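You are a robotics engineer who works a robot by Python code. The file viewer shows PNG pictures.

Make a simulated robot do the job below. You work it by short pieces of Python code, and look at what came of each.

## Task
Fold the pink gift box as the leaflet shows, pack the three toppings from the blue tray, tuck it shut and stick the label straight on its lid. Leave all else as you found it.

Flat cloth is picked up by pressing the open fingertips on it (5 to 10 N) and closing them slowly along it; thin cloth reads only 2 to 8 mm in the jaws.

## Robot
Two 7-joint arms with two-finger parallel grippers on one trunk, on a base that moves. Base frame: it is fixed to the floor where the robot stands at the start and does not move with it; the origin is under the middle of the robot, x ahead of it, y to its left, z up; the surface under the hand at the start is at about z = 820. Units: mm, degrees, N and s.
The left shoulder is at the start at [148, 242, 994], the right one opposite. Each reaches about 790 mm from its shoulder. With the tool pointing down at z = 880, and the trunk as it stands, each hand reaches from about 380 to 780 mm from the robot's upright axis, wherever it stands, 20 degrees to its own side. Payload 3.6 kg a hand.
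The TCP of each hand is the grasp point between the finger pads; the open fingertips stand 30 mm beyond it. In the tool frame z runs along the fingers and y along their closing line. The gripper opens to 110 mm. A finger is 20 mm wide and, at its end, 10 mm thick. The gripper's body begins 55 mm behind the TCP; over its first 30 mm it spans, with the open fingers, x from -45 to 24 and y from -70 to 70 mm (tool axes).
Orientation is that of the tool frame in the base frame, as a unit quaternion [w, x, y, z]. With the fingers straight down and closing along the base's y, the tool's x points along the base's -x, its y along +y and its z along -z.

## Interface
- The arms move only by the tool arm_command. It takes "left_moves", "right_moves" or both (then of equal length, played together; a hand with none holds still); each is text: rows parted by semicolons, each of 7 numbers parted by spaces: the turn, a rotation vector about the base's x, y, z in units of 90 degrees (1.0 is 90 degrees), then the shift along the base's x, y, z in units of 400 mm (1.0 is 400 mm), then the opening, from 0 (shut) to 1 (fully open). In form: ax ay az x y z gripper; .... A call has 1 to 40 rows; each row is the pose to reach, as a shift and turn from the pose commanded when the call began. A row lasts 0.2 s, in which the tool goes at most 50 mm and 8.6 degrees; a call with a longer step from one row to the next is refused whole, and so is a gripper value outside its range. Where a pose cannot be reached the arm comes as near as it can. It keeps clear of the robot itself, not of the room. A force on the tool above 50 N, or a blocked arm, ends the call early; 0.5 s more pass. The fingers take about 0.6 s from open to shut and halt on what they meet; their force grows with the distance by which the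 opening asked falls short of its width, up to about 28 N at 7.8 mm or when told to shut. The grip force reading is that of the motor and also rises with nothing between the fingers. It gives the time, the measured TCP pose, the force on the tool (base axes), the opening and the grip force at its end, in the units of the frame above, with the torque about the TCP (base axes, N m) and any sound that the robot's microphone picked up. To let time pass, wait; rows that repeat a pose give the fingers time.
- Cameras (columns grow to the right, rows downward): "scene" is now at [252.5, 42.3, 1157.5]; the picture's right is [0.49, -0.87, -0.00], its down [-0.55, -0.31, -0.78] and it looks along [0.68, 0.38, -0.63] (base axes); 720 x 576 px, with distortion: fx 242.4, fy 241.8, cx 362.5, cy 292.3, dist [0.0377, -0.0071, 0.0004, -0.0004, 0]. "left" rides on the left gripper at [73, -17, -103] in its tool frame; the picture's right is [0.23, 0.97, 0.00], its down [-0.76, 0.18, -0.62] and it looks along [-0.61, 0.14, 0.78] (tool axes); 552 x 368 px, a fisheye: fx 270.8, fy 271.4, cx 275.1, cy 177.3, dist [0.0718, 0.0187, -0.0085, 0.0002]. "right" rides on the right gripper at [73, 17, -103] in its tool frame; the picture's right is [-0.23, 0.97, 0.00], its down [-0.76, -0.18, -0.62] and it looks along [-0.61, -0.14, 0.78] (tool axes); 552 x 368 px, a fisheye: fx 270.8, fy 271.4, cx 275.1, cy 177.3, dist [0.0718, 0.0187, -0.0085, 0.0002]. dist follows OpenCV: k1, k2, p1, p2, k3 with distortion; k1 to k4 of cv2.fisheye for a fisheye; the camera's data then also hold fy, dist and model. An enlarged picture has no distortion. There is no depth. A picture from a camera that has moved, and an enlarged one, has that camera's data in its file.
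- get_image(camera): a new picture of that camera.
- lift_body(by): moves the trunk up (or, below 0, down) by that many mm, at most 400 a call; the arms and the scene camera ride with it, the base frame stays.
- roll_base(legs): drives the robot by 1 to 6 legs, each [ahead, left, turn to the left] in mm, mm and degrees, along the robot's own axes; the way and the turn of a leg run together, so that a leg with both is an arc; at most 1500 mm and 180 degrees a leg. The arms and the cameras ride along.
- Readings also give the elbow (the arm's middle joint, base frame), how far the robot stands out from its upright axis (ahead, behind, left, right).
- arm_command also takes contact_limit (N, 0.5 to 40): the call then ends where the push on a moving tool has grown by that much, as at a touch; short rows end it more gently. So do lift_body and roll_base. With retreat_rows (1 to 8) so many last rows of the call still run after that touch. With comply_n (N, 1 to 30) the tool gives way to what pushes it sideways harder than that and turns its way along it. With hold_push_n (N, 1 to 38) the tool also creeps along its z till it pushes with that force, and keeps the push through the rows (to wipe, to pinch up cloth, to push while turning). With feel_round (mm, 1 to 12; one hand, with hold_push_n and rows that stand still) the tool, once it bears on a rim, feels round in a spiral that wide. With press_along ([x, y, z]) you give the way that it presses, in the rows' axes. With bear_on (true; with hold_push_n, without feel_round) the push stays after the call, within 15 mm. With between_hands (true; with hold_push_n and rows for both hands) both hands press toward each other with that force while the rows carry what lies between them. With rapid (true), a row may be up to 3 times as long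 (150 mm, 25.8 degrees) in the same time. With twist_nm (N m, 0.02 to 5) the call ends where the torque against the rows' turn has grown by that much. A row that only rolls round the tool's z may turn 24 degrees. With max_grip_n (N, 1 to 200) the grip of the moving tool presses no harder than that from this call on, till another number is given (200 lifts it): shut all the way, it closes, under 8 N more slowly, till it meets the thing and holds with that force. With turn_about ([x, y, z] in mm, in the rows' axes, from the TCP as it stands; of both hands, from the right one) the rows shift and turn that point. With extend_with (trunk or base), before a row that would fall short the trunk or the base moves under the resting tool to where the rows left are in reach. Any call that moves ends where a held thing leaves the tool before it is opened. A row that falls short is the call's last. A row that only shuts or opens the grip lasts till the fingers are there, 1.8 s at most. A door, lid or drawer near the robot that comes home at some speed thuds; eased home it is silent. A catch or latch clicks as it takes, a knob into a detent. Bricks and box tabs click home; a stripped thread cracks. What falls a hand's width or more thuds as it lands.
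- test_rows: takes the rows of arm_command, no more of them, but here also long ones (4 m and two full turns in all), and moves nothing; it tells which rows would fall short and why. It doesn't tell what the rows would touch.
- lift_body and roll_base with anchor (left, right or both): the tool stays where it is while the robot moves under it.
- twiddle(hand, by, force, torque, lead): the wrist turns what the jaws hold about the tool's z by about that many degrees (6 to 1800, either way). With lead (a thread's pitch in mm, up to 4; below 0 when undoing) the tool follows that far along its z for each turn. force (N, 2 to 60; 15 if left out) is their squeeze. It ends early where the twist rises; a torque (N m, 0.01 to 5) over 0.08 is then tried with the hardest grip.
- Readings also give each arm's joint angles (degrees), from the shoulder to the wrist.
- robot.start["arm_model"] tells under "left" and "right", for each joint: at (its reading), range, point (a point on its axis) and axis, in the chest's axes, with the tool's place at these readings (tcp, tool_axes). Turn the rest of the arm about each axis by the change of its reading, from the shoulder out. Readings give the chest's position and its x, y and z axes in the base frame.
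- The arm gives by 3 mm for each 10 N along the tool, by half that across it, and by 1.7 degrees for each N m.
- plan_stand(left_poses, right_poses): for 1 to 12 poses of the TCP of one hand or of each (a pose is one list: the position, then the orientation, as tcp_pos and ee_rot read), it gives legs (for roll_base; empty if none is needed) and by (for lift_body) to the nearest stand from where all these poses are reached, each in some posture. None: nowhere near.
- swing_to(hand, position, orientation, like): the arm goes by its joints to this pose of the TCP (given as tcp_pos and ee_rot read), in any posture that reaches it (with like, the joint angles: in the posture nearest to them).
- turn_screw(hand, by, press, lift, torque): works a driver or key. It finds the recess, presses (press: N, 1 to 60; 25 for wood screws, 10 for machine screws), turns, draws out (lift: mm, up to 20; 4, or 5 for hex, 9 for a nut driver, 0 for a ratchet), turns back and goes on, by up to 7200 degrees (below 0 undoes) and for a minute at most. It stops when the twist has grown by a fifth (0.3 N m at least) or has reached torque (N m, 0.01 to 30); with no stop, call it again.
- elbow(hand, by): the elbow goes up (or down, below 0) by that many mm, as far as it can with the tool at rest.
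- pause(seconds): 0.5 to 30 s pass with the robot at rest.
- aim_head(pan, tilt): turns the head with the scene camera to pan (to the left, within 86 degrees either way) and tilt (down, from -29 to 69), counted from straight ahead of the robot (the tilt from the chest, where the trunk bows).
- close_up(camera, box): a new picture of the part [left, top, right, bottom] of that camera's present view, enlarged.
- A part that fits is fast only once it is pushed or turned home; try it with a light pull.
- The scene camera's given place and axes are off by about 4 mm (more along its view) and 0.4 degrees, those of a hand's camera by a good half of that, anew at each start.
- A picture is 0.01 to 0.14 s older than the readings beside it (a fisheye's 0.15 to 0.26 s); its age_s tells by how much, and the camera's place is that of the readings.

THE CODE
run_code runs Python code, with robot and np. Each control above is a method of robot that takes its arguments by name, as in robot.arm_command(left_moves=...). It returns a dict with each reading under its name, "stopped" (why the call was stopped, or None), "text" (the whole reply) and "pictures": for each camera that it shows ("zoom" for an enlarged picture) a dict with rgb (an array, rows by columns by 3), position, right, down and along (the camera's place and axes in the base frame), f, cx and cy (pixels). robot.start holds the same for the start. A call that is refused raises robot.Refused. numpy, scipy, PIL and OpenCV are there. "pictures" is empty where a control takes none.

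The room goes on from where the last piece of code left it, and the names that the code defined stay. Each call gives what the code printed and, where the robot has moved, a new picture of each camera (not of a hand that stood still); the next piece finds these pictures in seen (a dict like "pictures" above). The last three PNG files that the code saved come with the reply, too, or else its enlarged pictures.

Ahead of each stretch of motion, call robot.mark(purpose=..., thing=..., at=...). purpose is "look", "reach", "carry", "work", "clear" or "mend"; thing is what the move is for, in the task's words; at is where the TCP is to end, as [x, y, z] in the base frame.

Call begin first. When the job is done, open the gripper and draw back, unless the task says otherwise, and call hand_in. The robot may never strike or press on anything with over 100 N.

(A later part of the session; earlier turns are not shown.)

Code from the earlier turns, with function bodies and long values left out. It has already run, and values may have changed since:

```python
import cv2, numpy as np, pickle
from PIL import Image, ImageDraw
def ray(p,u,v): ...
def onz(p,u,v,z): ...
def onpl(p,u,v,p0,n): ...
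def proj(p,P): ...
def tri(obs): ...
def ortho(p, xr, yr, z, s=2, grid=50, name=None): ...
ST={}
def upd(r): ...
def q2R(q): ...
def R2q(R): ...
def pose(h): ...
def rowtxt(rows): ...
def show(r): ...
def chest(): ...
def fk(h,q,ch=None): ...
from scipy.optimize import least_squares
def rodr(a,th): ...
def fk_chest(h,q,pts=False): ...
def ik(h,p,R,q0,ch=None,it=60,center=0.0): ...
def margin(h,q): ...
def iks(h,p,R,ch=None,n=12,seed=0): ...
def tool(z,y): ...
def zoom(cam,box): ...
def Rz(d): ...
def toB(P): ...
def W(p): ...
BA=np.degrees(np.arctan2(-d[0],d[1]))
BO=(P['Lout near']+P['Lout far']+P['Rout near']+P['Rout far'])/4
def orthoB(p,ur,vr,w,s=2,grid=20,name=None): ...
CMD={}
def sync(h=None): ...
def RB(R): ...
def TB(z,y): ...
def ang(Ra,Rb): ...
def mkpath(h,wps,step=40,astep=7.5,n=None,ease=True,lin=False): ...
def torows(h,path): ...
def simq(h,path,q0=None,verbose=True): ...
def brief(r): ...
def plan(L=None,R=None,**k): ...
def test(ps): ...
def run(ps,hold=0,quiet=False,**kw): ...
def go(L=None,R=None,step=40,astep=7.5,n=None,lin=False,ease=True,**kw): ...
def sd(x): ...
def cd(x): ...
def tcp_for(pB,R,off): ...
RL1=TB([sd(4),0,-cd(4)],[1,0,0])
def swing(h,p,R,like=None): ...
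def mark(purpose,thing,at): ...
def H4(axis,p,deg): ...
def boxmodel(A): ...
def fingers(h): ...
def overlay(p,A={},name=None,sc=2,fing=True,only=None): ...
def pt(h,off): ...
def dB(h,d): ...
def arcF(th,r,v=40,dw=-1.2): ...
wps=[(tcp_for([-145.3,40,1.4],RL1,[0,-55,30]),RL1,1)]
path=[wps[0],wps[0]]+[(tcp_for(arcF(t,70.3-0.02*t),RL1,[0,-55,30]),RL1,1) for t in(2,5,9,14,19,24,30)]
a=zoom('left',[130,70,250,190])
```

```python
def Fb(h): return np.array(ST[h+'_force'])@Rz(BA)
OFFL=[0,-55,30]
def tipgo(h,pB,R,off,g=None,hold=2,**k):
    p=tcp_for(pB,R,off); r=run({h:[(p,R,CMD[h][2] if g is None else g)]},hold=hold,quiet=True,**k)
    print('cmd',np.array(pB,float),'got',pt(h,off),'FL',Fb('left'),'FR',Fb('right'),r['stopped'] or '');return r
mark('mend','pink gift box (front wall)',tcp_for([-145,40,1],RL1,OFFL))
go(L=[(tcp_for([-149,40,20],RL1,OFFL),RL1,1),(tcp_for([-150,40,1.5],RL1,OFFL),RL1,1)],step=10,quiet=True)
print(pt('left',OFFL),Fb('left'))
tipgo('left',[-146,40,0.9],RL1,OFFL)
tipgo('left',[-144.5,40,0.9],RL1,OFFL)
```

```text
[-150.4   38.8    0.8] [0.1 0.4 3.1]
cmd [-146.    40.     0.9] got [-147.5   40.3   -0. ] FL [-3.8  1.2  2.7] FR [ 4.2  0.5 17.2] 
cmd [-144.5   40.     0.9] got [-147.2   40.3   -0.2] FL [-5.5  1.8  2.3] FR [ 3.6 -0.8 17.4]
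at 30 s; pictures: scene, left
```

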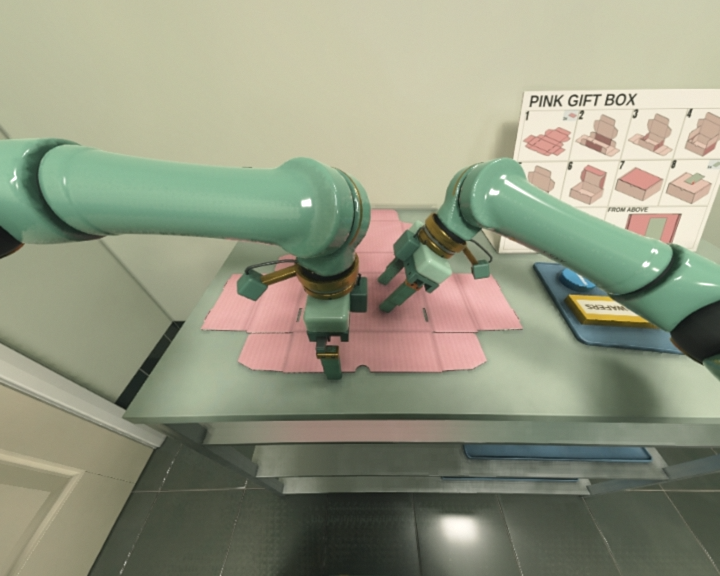

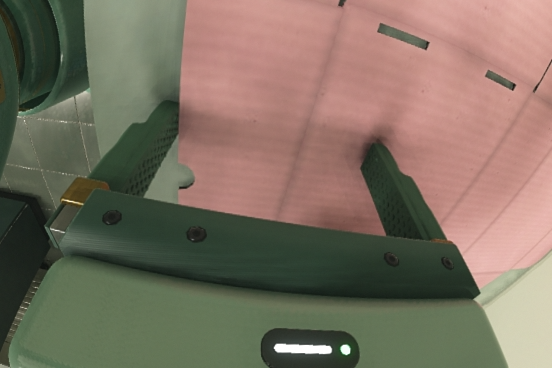

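```python
mark('work','pink gift box (fold the front wall up)',tcp_for([-143,40,8],RL1,OFFL))
tipgo('left',[-144,40,4],RL1,OFFL,hold=1)
tipgo('left',[-143.6,40,8],RL1,OFFL)
a=zoom('left',[130,70,250,190])
a=zoom('scene',[230,310,370,400]);overlay(a,name='o1.png',sc=1)
```

```text
cmd [-144.   40.    4.] got [-146.9   40.1    2.1] FL [-8.5  2.2 -1. ] FR [ 4.5 -0.7 16.4] 
cmd [-143.6   40.     8. ] got [-146.5   40.3    5.7] FL [-6.1  0.7 -1.3] FR [ 4.1 -0.1 16.8]
at 31 s; pictures: scene, left, o1.png
```

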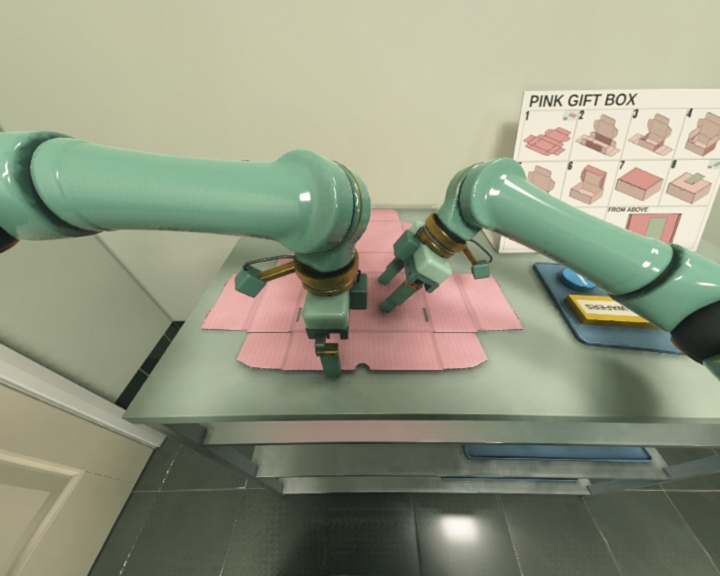

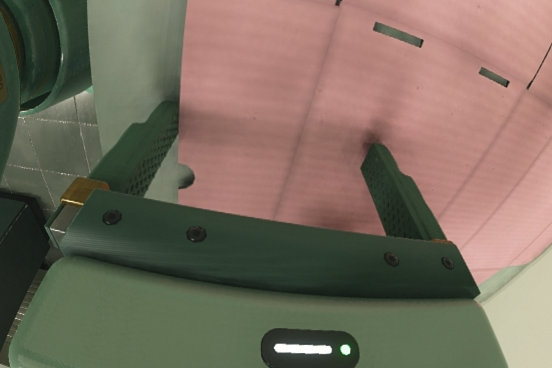

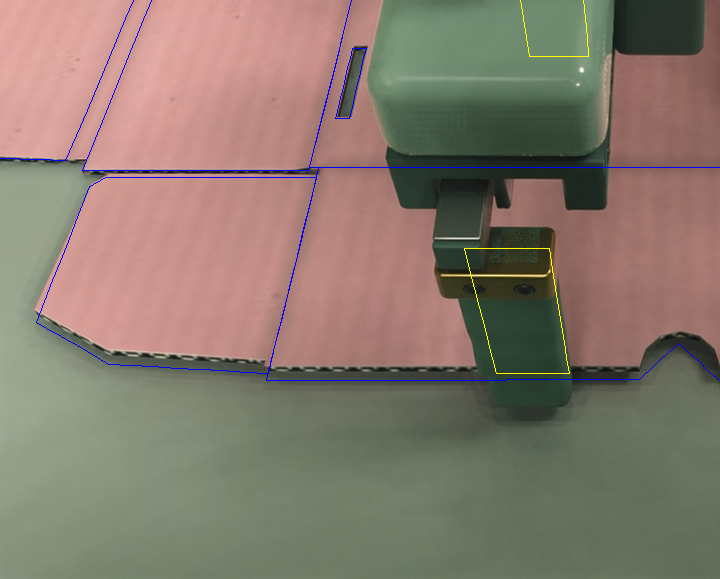

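```python
def arcF(th,r,v=40,t=2.5): return [-75-r*cd(th)-t*sd(th),v,3+r*sd(th)-t*cd(th)]
path=[(tcp_for(arcF(t,68.6),RL1,OFFL),RL1,1) for t in(10,14,19,25,31,38,45)]
mark('work','pink gift box (fold the front wall up)',path[-1][0])
r=run({'left':path},hold=1)
print(pt('left',OFFL))
a=zoom('scene',[230,270,490,400]);overlay(a,dict(F=45),name='o1.png',sc=1)
```

```text
t 32.4 stopped: None
  left B [-75.6  40.4  81.3] cmdB [-72.5  40.   83.5] rotErr 0.8 F [-6.3  1.  -0.3] T [104. 187. -60.] op 110.2 gf 0.2 q [128, 21, -92, 107, 138, -108, 30]
  right B [  2.8 -52.5  33.8] cmdB [  2.4 -52.4  33.8] rotErr 0.3 F [ 6.3 -1.8 17. ] T [ 110.    6. -140.] op 59.8 gf 0.2 q [96, 33, -68, 99, 122, -92, 0]
  >> left joints allow a turn about the tool's z of: [240.0, -190.0]
[-128.8   40.9   48.2]
at 32 s; pictures: scene, left, o1.png
```

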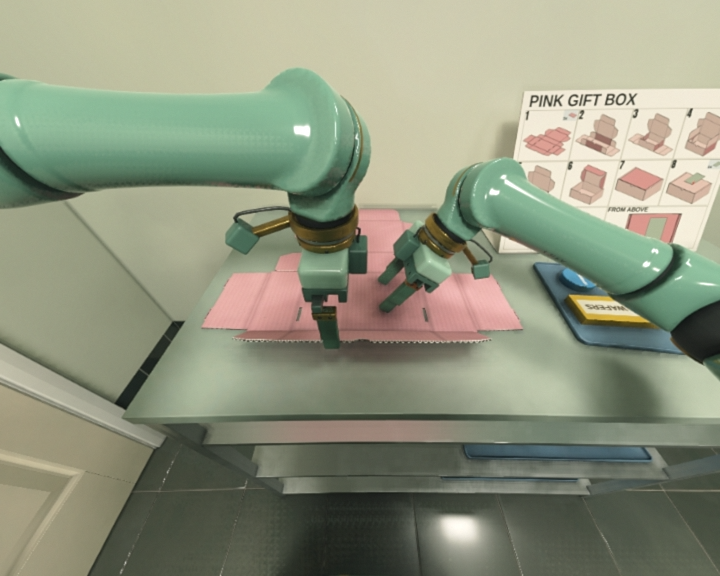

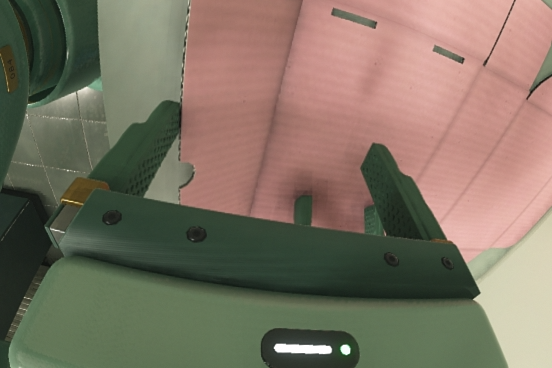

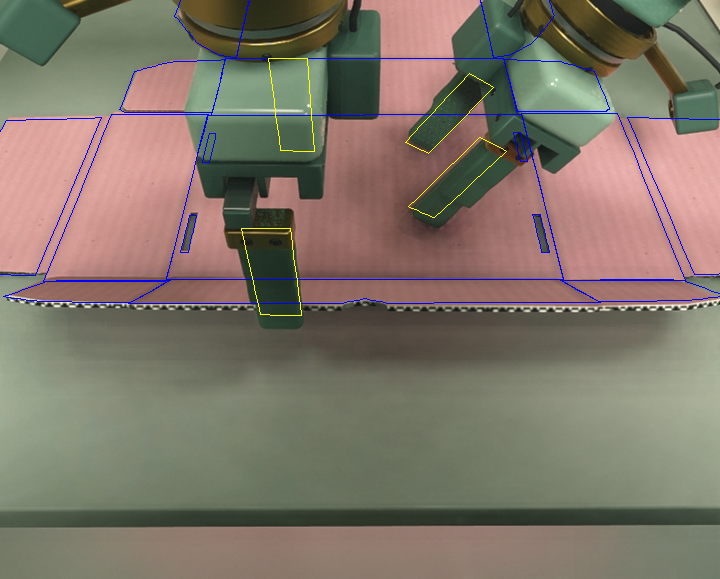

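```python
mark('work','pink gift box (fold the front wall up)',tcp_for([-73,40,54],RL1,OFFL))
go(L=[(tcp_for([-108,40,57],RL1,OFFL),RL1,1),(tcp_for([-73.5,40,54],RL1,OFFL),RL1,1)],step=10,hold=2)
print(pt('left',OFFL))
a=zoom('scene',[230,270,490,400]);overlay(a,dict(F=90),name='o1.png',sc=1)
a=robot.get_image(camera='left')['pictures']['left'];overlay(a,dict(F=90),name='o2.png')
```

```text
t 34.1 stopped: None
  left B [-21.8  38.2  87.3] cmdB [-20.7  40.   87.8] rotErr 0.6 F [-3.7 -1.   1.7] T [ -6. 252.  10.] op 110.2 gf 0.1 q [126, 18, -92, 94, 138, -111, 22]
  right B [  2.7 -52.5  33.8] cmdB [  2.4 -52.4  33.8] rotErr 0.3 F [ 5.4 -2.6 18.5] T [ 109.   16. -130.] op 59.8 gf 0.0 q [96, 33, -68, 99, 122, -92, 0]
  >> left joints allow a turn about the tool's z of: [230.0, -190.0]
[-75.   38.2  54.1]
at 34 s; pictures: scene, left, o1.png, o2.png
```

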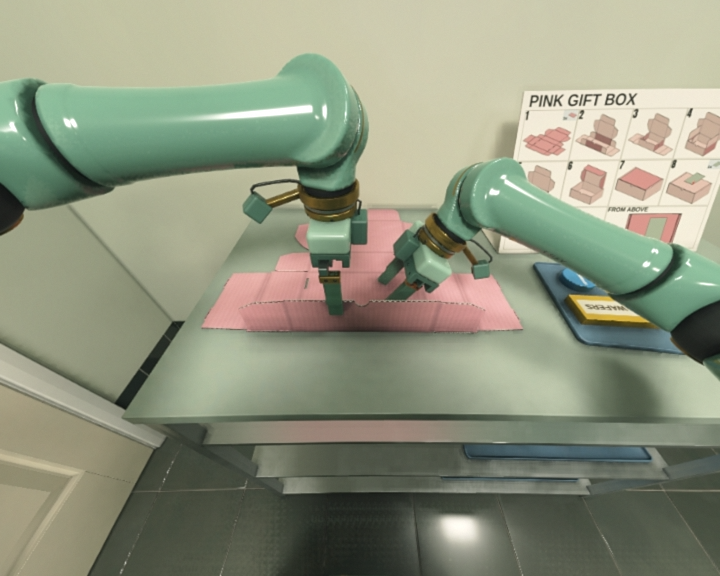

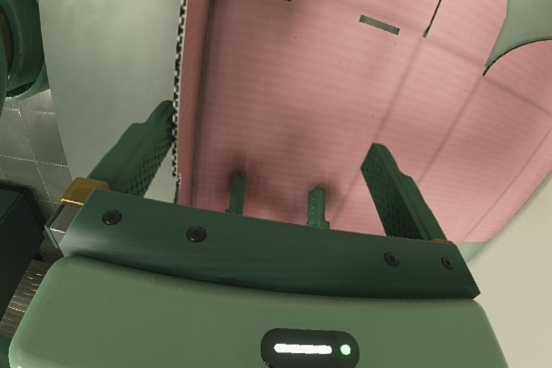

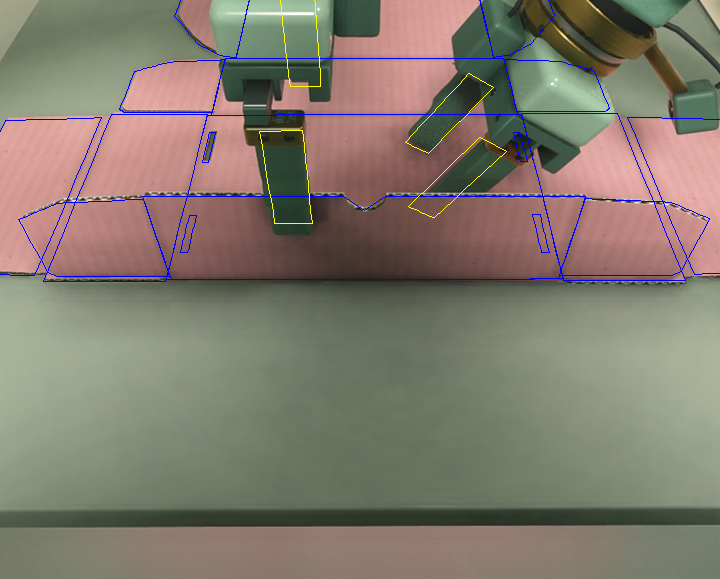

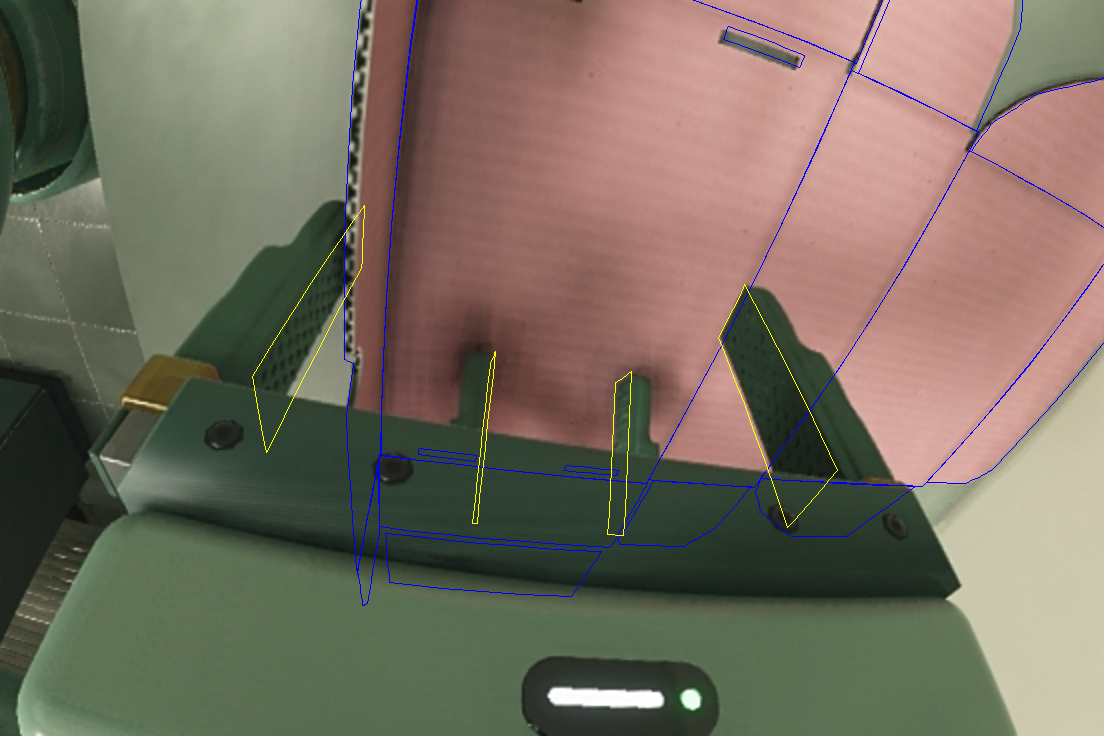

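```python
mark('work','pink gift box (let the front wall spring back)',tcp_for([-128,55,48],RL1,OFFL))
go(L=[(tcp_for([-108,42,54],RL1,OFFL),RL1,1),(tcp_for([-128,55,48],RL1,OFFL),RL1,1)],step=12,hold=1)
print(pt('left',OFFL))
ZS=zoom('scene',[230,270,490,400]);overlay(ZS,dict(F=60),name='o1.png',sc=1)
a=robot.get_image(camera='left')['pictures']['left'];overlay(a,dict(F=60),name='o2.png')
```

```text
t 35.5 stopped: None
  left B [-75.4  55.6  80.2] cmdB [-75.2  55.   81.8] rotErr 0.2 F [-0.9 -0.3 -0.6] T [ 10.   1. -10.] op 110.2 gf 0.1 q [128, 24, -93, 110, 137, -107, 30]
  right B [  2.7 -52.5  33.8] cmdB [  2.4 -52.4  33.8] rotErr 0.3 F [ 4.1 -1.  17.5] T [  89.   13. -130.] op 59.8 gf 0.1 q [96, 33, -68, 99, 122, -92, 1]
  >> left joints allow a turn about the tool's z of: [240.0, -190.0]
[-128.1   55.6   46.3]
at 36 s; pictures: scene, left, o1.png, o2.png
```

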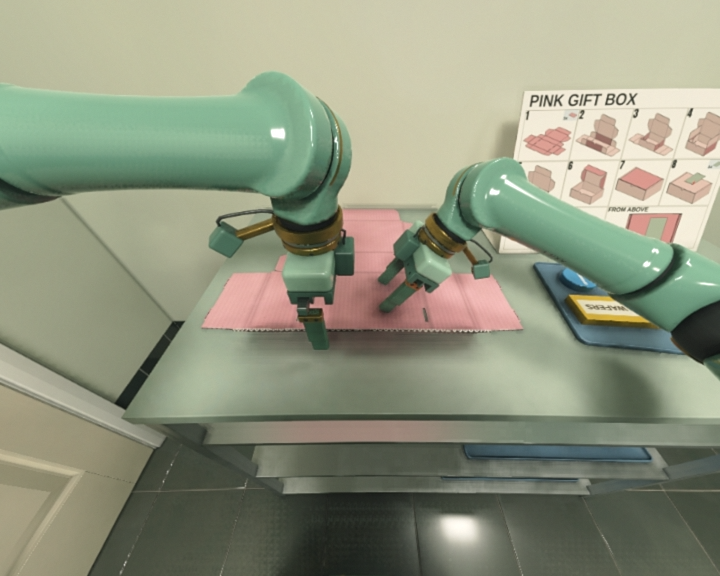

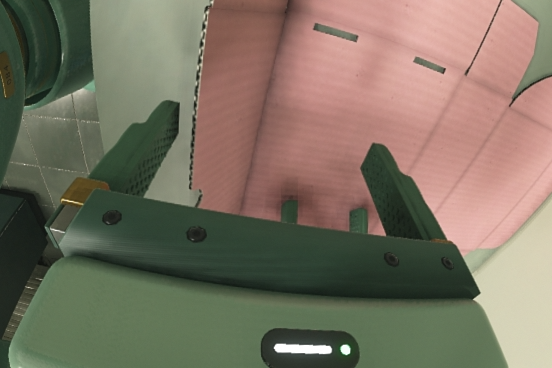

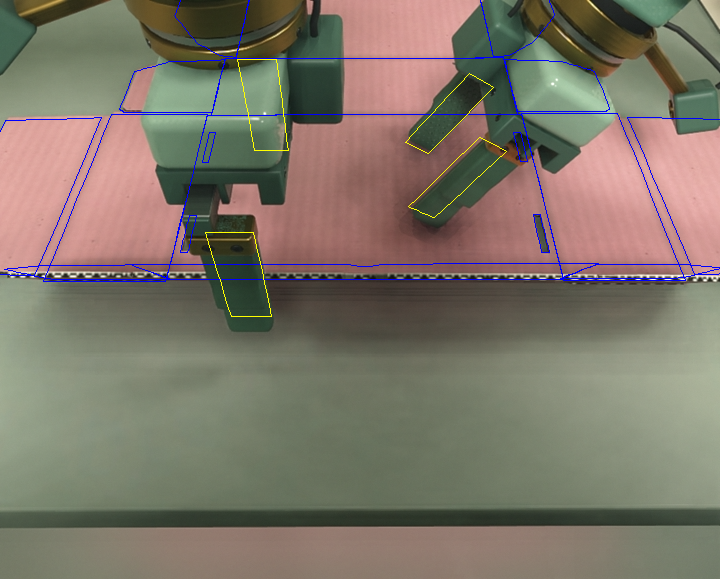

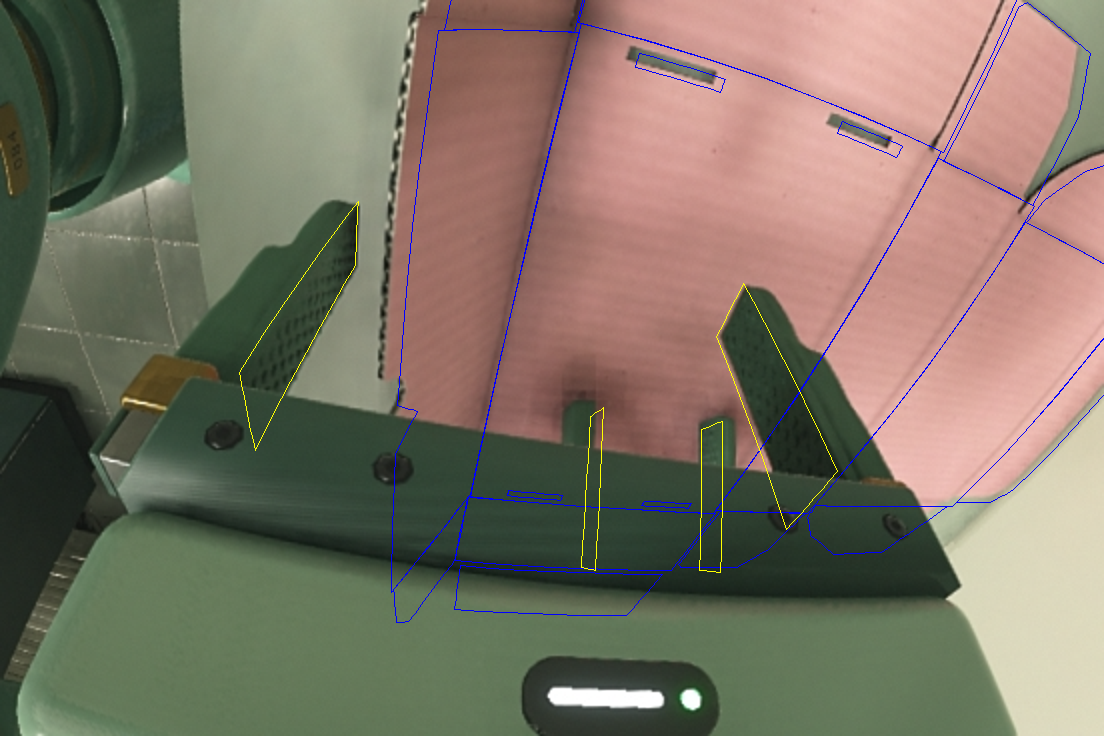

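```python
def press(h,n=18,rows=4):
    r=go(**{h[0].upper():[(None,None,None)]},n=rows,hold_push_n=n,press_along=[0,0,-1],bear_on=True,quiet=True);print('press',h,toB(pose(h)[0]),Fb(h),r['stopped']);return r
RR2=TB([0,sd(24),-cd(24)],[-1,0,0]); pR=tcp_for([33,-20,9.5],RR2,[0,0,30])
mark('reach','pink gift box (hold the base down)',pR)
go(R=[(dB('right',[3,0,9]),None,None),(pR+[0,0,7],RR2,0.42),(pR,RR2,0.42)],step=14,quiet=True)
press('right')
def arcF(th,r,v=55,t=2): return [-74.5-r*cd(th)-t*sd(th),v,3+r*sd(th)-t*cd(th)]
path=[(tcp_for(p,RL1,OFFL),RL1,1) for p in [[-116,55,50],[-102,55,54],[-88,55,56]]+[arcF(t,54) for t in(90,100,109,117,124,129)]]
mark('work','pink gift box (over-fold the front wall)',path[-1][0])
r=run({'left':path},hold=2);print(pt('left',OFFL))
ZS=zoom('scene',[230,250,490,380]);overlay(ZS,dict(F=127),name='o1.png',sc=1)
a=robot.get_image(camera='left')['pictures']['left'];overlay(a,dict(F=127),name='o2.png')
```

```text
press right [ 31.6 -31.5  34. ] [-1.6 -1.2 17.1] None
t 40.4 stopped: None
  left B [ 9.8 55.  80.6] cmdB [10.7 55.  80. ] rotErr 0.7 F [-2.6  1.4  3.1] T [ 45. 320. -30.] op 110.2 gf 0.0 q [123, 19, -91, 88, 136, -113, 17]
  right B [ 31.6 -31.5  34.1] cmdB [ 31.6 -31.5  34. ] rotErr 0.2 F [-0.6 -0.5 17. ] T [-29. 127.  20.] op 47.3 gf 2.8 q [103, 24, -73, 87, 123, -99, 2]
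  >> left joints allow a turn about the tool's z of: [220.0, -190.0]
[-43.4  55.   47.5]
at 40 s; pictures: scene, right, left, o1.png, o2.png
```

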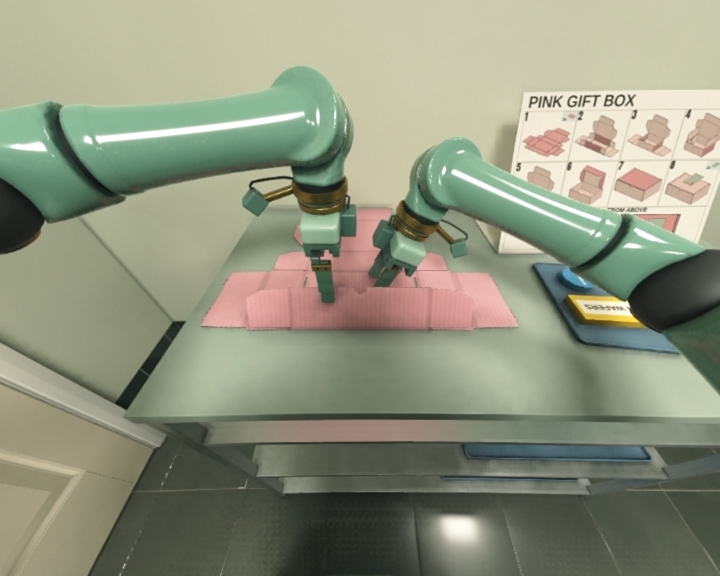

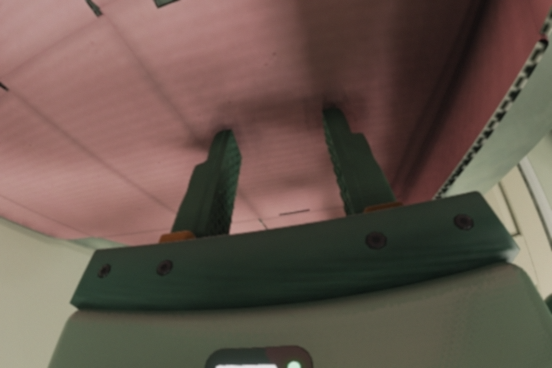

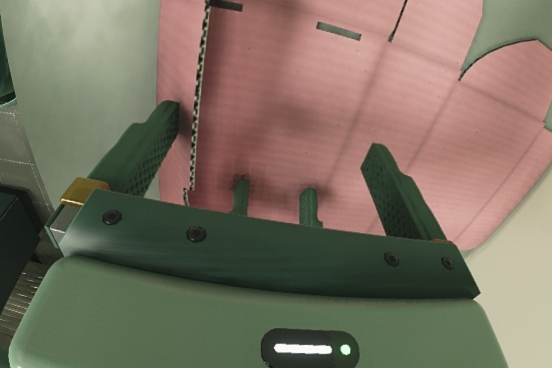

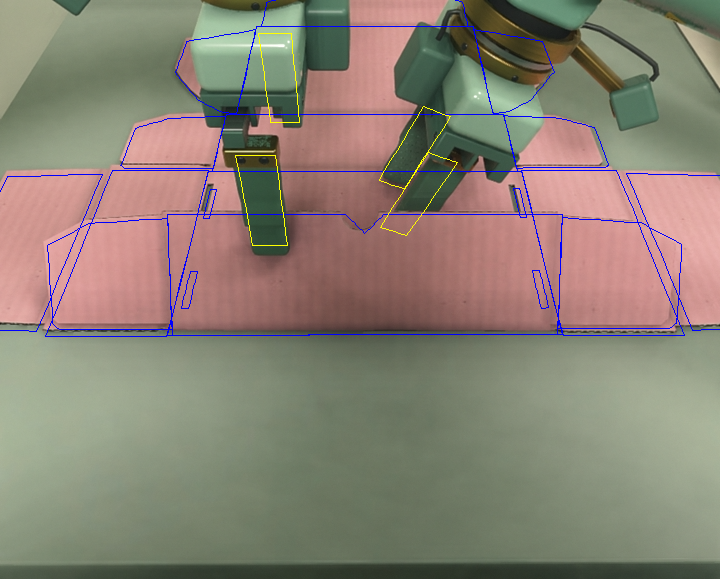

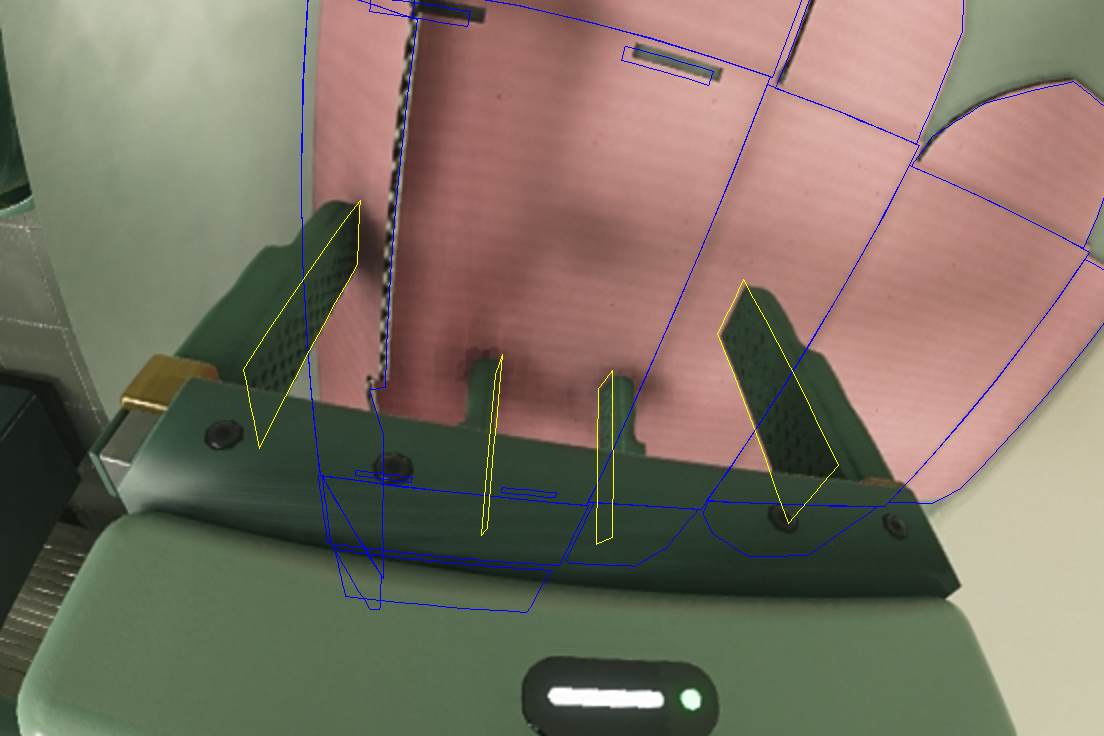

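```python
path=[(tcp_for(p,RL1,OFFL),RL1,1) for p in [arcF(133,55),arcF(133,55),arcF(122,57),arcF(108,60),[-75,55,68],[-85,58,78],[-88,62,88]]]
mark('work','pink gift box (over-fold the front wall and let go)',path[-1][0])
r=run({'left':path},hold=0);print(pt('left',OFFL))
def setB(du,dv,da=0):
    global BO,BA
    BO=W([du,dv,0]);BA+=da;print('BO',BO,'BA',round(BA,2))
ZS=zoom('scene',[190,190,530,390])
pk=None
def fitB(p,obs,A={},free=(),apply=True):
    # obs: list of (panel,index,u,v) or (picture,panel,index,u,v)
    global BO,BA
    bo,ba=BO.copy(),BA
    def res(x):
        a=dict(A);a.update({k:x[3+i] for i,k in enumerate(free)});m=boxmodel(a);out=[]
        for o in obs:
            pp,o=(p,o) if len(o)==4 else (o[0],o[1:])
            Pw=(m[o[0]][o[1]])@Rz(ba+x[2]).T+bo+Rz(ba)@[x[0],x[1],0]
            out+=list(proj(pp,Pw)[0]-o[2:])
        return np.r_[out,np.array(x[:3])*1e-3]
    s=least_squares(res,[0,0,0]+[A.get(k,0) for k in free]);print('shift',s.x[:3],dict(zip(free,s.x[3:].round(1))),'res',s.fun[:-3].round())
    if apply: setB(*s.x[:3])
    return s.x
Image.fromarray(ZS['rgb']).save('o1.png');print(ZS['rgb'].shape)
```

```text
t 42.4 stopped: None
  left B [-35.3  61.5 119.8] cmdB [-35.2  62.  121.8] rotErr 0.2 F [-0.2  0.3  0.3] T [ 10.   1. -20.] op 110.2 gf 0.1 q [131, 23, -91, 98, 143, -114, 24]
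  right B [ 31.6 -31.5  34. ] cmdB [ 31.6 -31.5  34. ] rotErr 0.1 F [-0.3 -0.9 19.3] T [ 44. 188.  20.] op 47.3 gf 3.3 q [103, 24, -73, 87, 123, -99, 2]
  >> left joints allow a turn about the tool's z of: [230.0, -190.0]
[-88.   61.6  86. ]
(579, 720, 3)
at 42 s; pictures: scene, left, o1.png
```

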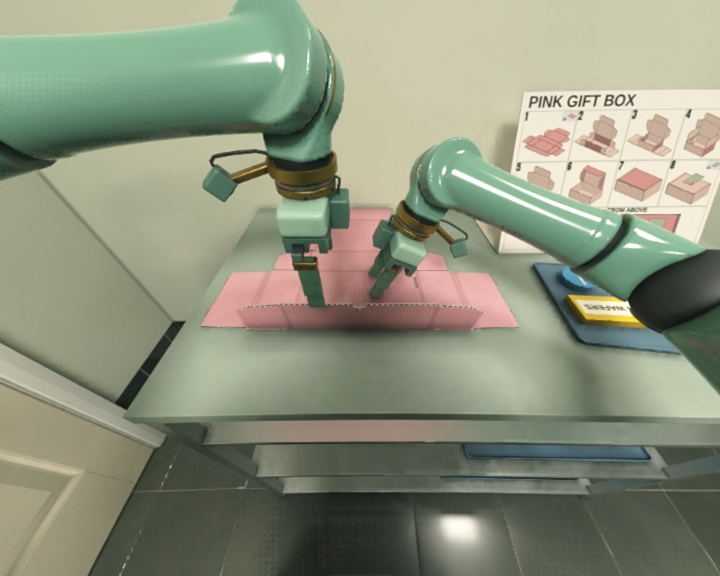

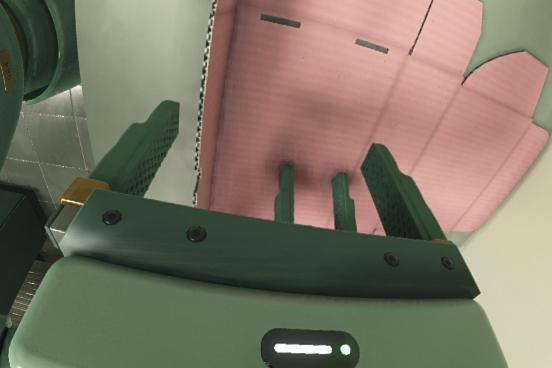

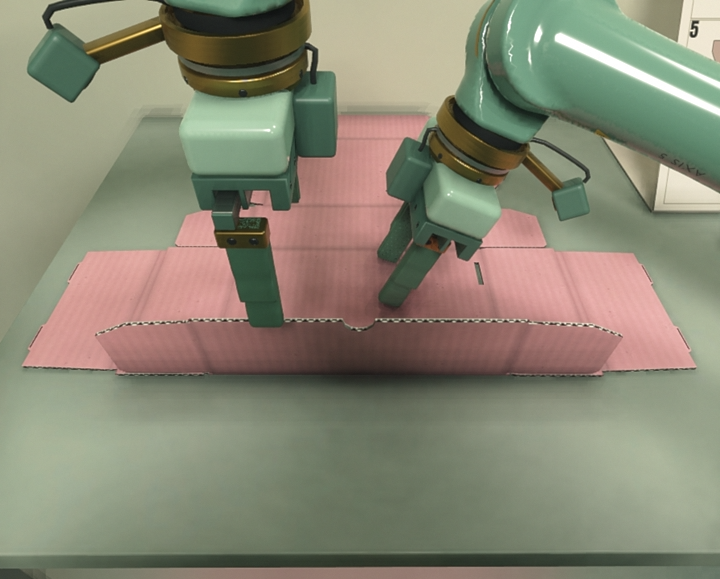

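```python
x=fitB(ZS,[('IL',1,23,366.5),('IL',2,85,252),('IR',1,696,367.5),('IR',2,634,253),('F',5,188,319),('F',1,528,320),('FL',3,96,333),('FR',3,621,335)],dict(F=85),free=('F',))
AN=dict(F=x[3])
overlay(ZS,AN,name='o1.png',sc=2);overlay(seen['left'],AN,name='o2.png')
```

```text
shift [ 5.2  3.5 -0.2] {'F': np.float64(83.1)} res [-2. -1.  3.  0.  1. -1. -1. -0. -1. -0.  1. -1. -3.  0.  2. -1.]
BO [696.3 330.5 820. ] BA -8.46
at 42 s; pictures: o1.png, o2.png
```

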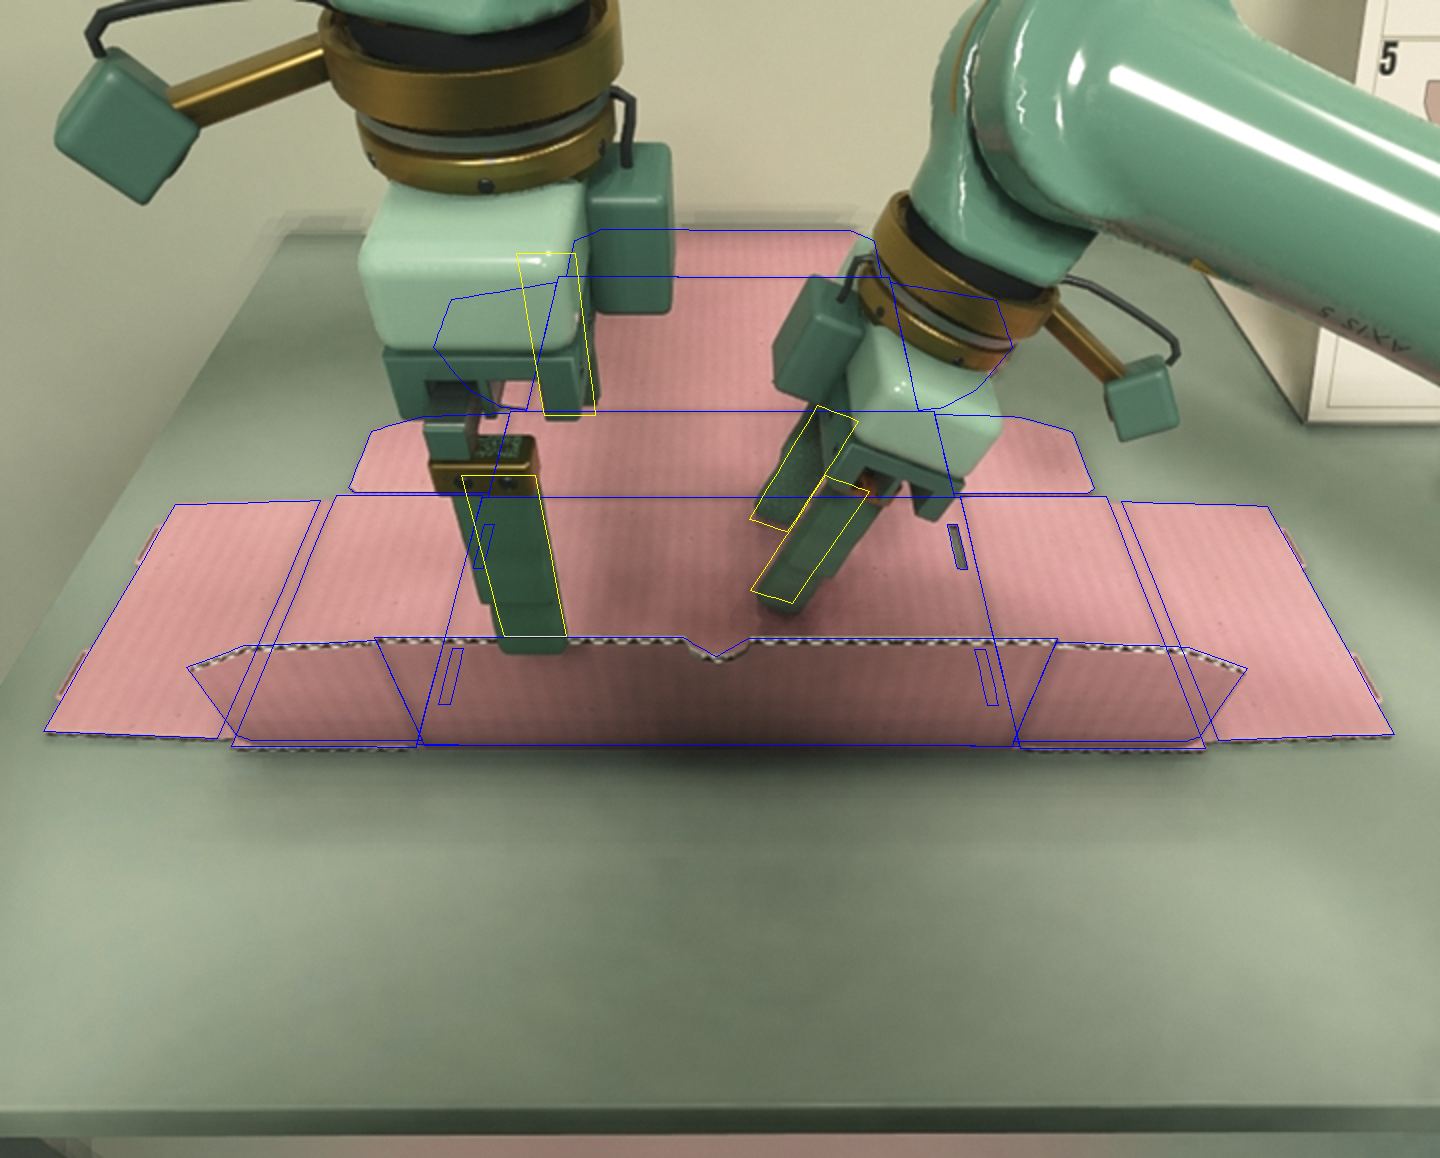

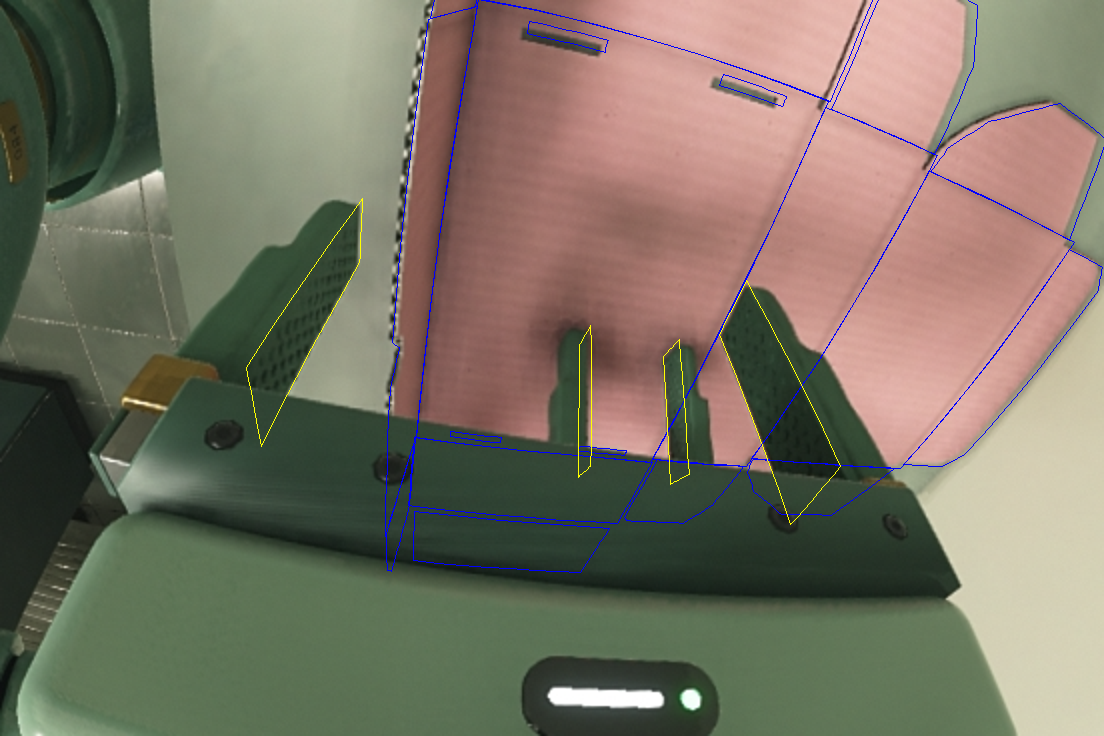

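```python
def arcF(th,r,v=55,t=2): return [-75-r*cd(th)-t*sd(th),v,3+r*sd(th)-t*cd(th)]
path=[(tcp_for(p,RL1,OFFL),RL1,1) for p in [[-90,57,74],[-87,55,62],arcF(92,57),arcF(108,57),arcF(122,57),arcF(132,57),arcF(138,57),arcF(138,57),arcF(126,58),arcF(110,61),[-76,55,69],[-84,58,80],[-86,62,92]]]
mark('work','pink gift box (over-fold the front wall and let go)',path[-1][0])
r=run({'left':path},hold=0);print(pt('left',OFFL))
ZS=zoom('scene',[190,190,530,390]);Image.fromarray(ZS['rgb']).save('o1.png')
overlay(robot.get_image(camera='left')['pictures']['left'],dict(F=90),name='o2.png')
```

```text
t 45.4 stopped: None
  left B [-33.8  61.  124.6] cmdB [-33.2  62.2 125.8] rotErr 0.2 F [-0.3  0.2  0.9] T [ 18.  13. -20.] op 110.2 gf 0.2 q [131, 23, -91, 97, 143, -114, 22]
  right B [ 26.7 -35.   34. ] cmdB [ 26.5 -34.8  34. ] rotErr 0.1 F [-1.5 -0.5 19.6] T [ 29. 146. -20.] op 47.1 gf 2.6 q [103, 24, -73, 87, 123, -99, 2]
  >> left joints allow a turn about the tool's z of: [230.0, -190.0]
[-86.5  60.8  90.8]
at 45 s; pictures: scene, left, o1.png, o2.png
```

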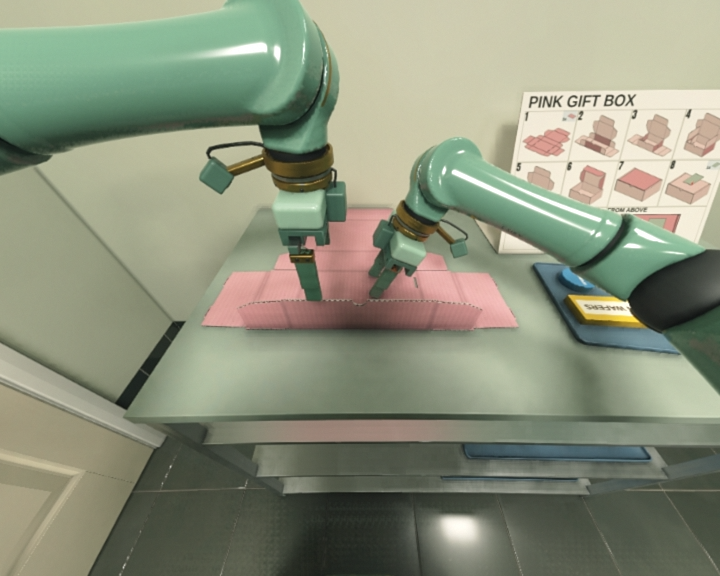

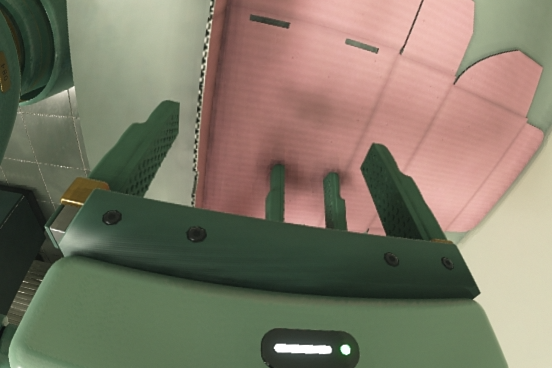

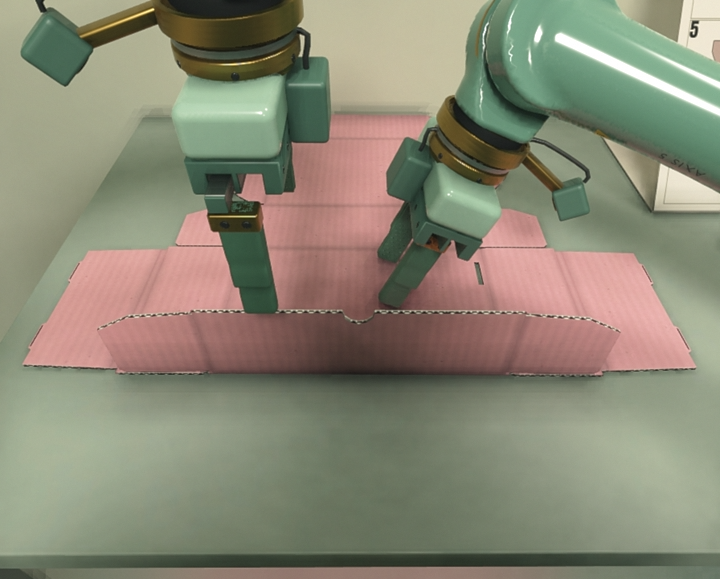

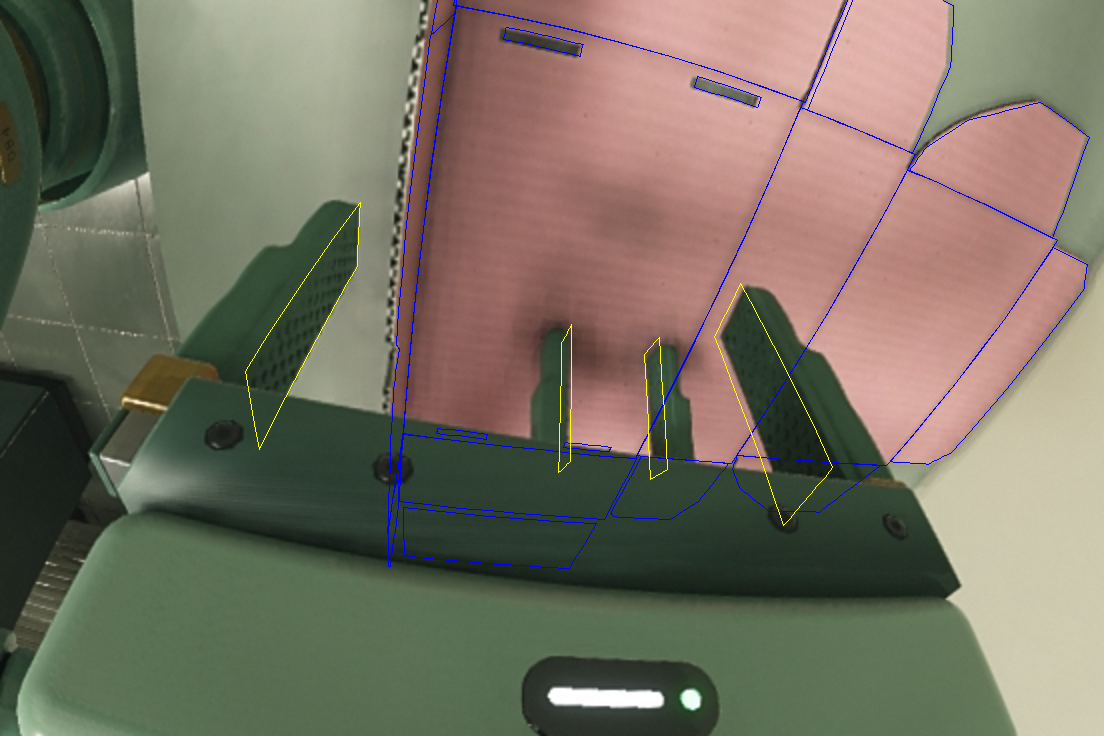

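```python
x=fitB(ZS,[('IL',1,23.5,364.5),('IL',2,85,251),('IR',1,696,367.5),('IR',2,634,253),('F',5,190,310),('F',1,526,312),('FL',3,98,326),('FR',3,619,329)],dict(F=85),free=('F',))
AN=dict(F=x[3])
print('robot in B',toB([*ST['robot x, y, heading'][:2],820]),'chest',toB(ST['chest position']))
# lift at the wing's far edge, after a drag of D
for D in(70,90,110):
  for tilt in(4,):
    n=np.array([cd(19),sd(19),0]) # outward normal of the edge
    R_=TB(np.array([0,0,-cd(tilt)])-sd(tilt)*n,n)
    p=tcp_for([283-D,121,1],R_,[0,55,30])
    q,ep,er,P=ik('left',p,R_,ST['left_joint angles'],it=80,center=0.1);print(D,q.round(),round(ep,1),round(er,1),toB(P[3]).round())
```

```text
shift [ 0.6  0.1 -0.2] {'F': np.float64(88.5)} res [-2. -0.  3.  0.  1. -0. -0. -0. -1. -0.  0. -1. -2.  0.  2. -1.]
BO [697.  330.5 820. ] BA -8.62
robot in B [-573.4   -8.4    0. ] chest [-448.4   -7.1  186.2]
70 [ 107.   -5.  -35.   21.   83. -131.   -5.] 20.7 4.1 [-122.  190.  184.]
90 [ 112.   -6.  -61.   14.  109. -126.   -7.] 0.0 0.0 [-125.  176.  199.]
110 [ 110.    6.  -74.   41.  126. -128.    8.] 0.0 0.0 [-118.  240.  183.]
at 45 s; pictures: none, as the robot has not moved
```

```python
RR3=TB([0,sd(20),-cd(20)],[-1,0,0]); pR=tcp_for([-8,15,8.5],RR3,[0,0,30])
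mark('reach','pink gift box (base)',pR)
go(L=[(tcp_for([20,130,110],RL1,OFFL),RL1,1)],R=[(dB('right',[-3,3,9]),None,None),(pR+[0,0,7],RR3,0.68),(pR,RR3,0.68)],step=22,quiet=True)
press('right',10,rows=3)
mark('carry','pink gift box (draw the blank nearer)',dB('right',[-110,0,0]))
r=go(R=[(dB('right',[-110,0,0]),None,None)],step=14,hold_push_n=10,press_along=[0,0,-1],bear_on=True)
ZS=zoom('scene',[130,190,600,450]);Image.fromarray(ZS['rgb']).save('o1.png')
```

```text
press right [-7.3  3.9 33.2] [ 2.7 -0.1 10.2] None
t 50.5 stopped: None
  left B [ 73.5 131.  144.1] cmdB [ 72.8 130.4 143.8] rotErr 0.2 F [ 0.8 -0.2  0. ] T [28. 14. 20.] op 110.2 gf 0.0 q [128, 22, -89, 70, 143, -124, 2]
  right B [-116.     3.2   34.4] cmdB [-116.     3.2   34.4] rotErr 0.0 F [ 4.6 -0.8 12.1] T [-21.   7. -50.] op 73.5 gf 0.0 q [108, 24, -80, 117, 119, -95, 32]
  >> right joints allow a turn about the tool's z of: [200.0, -240.0]
at 50 s; pictures: scene, right, left, o1.png
```

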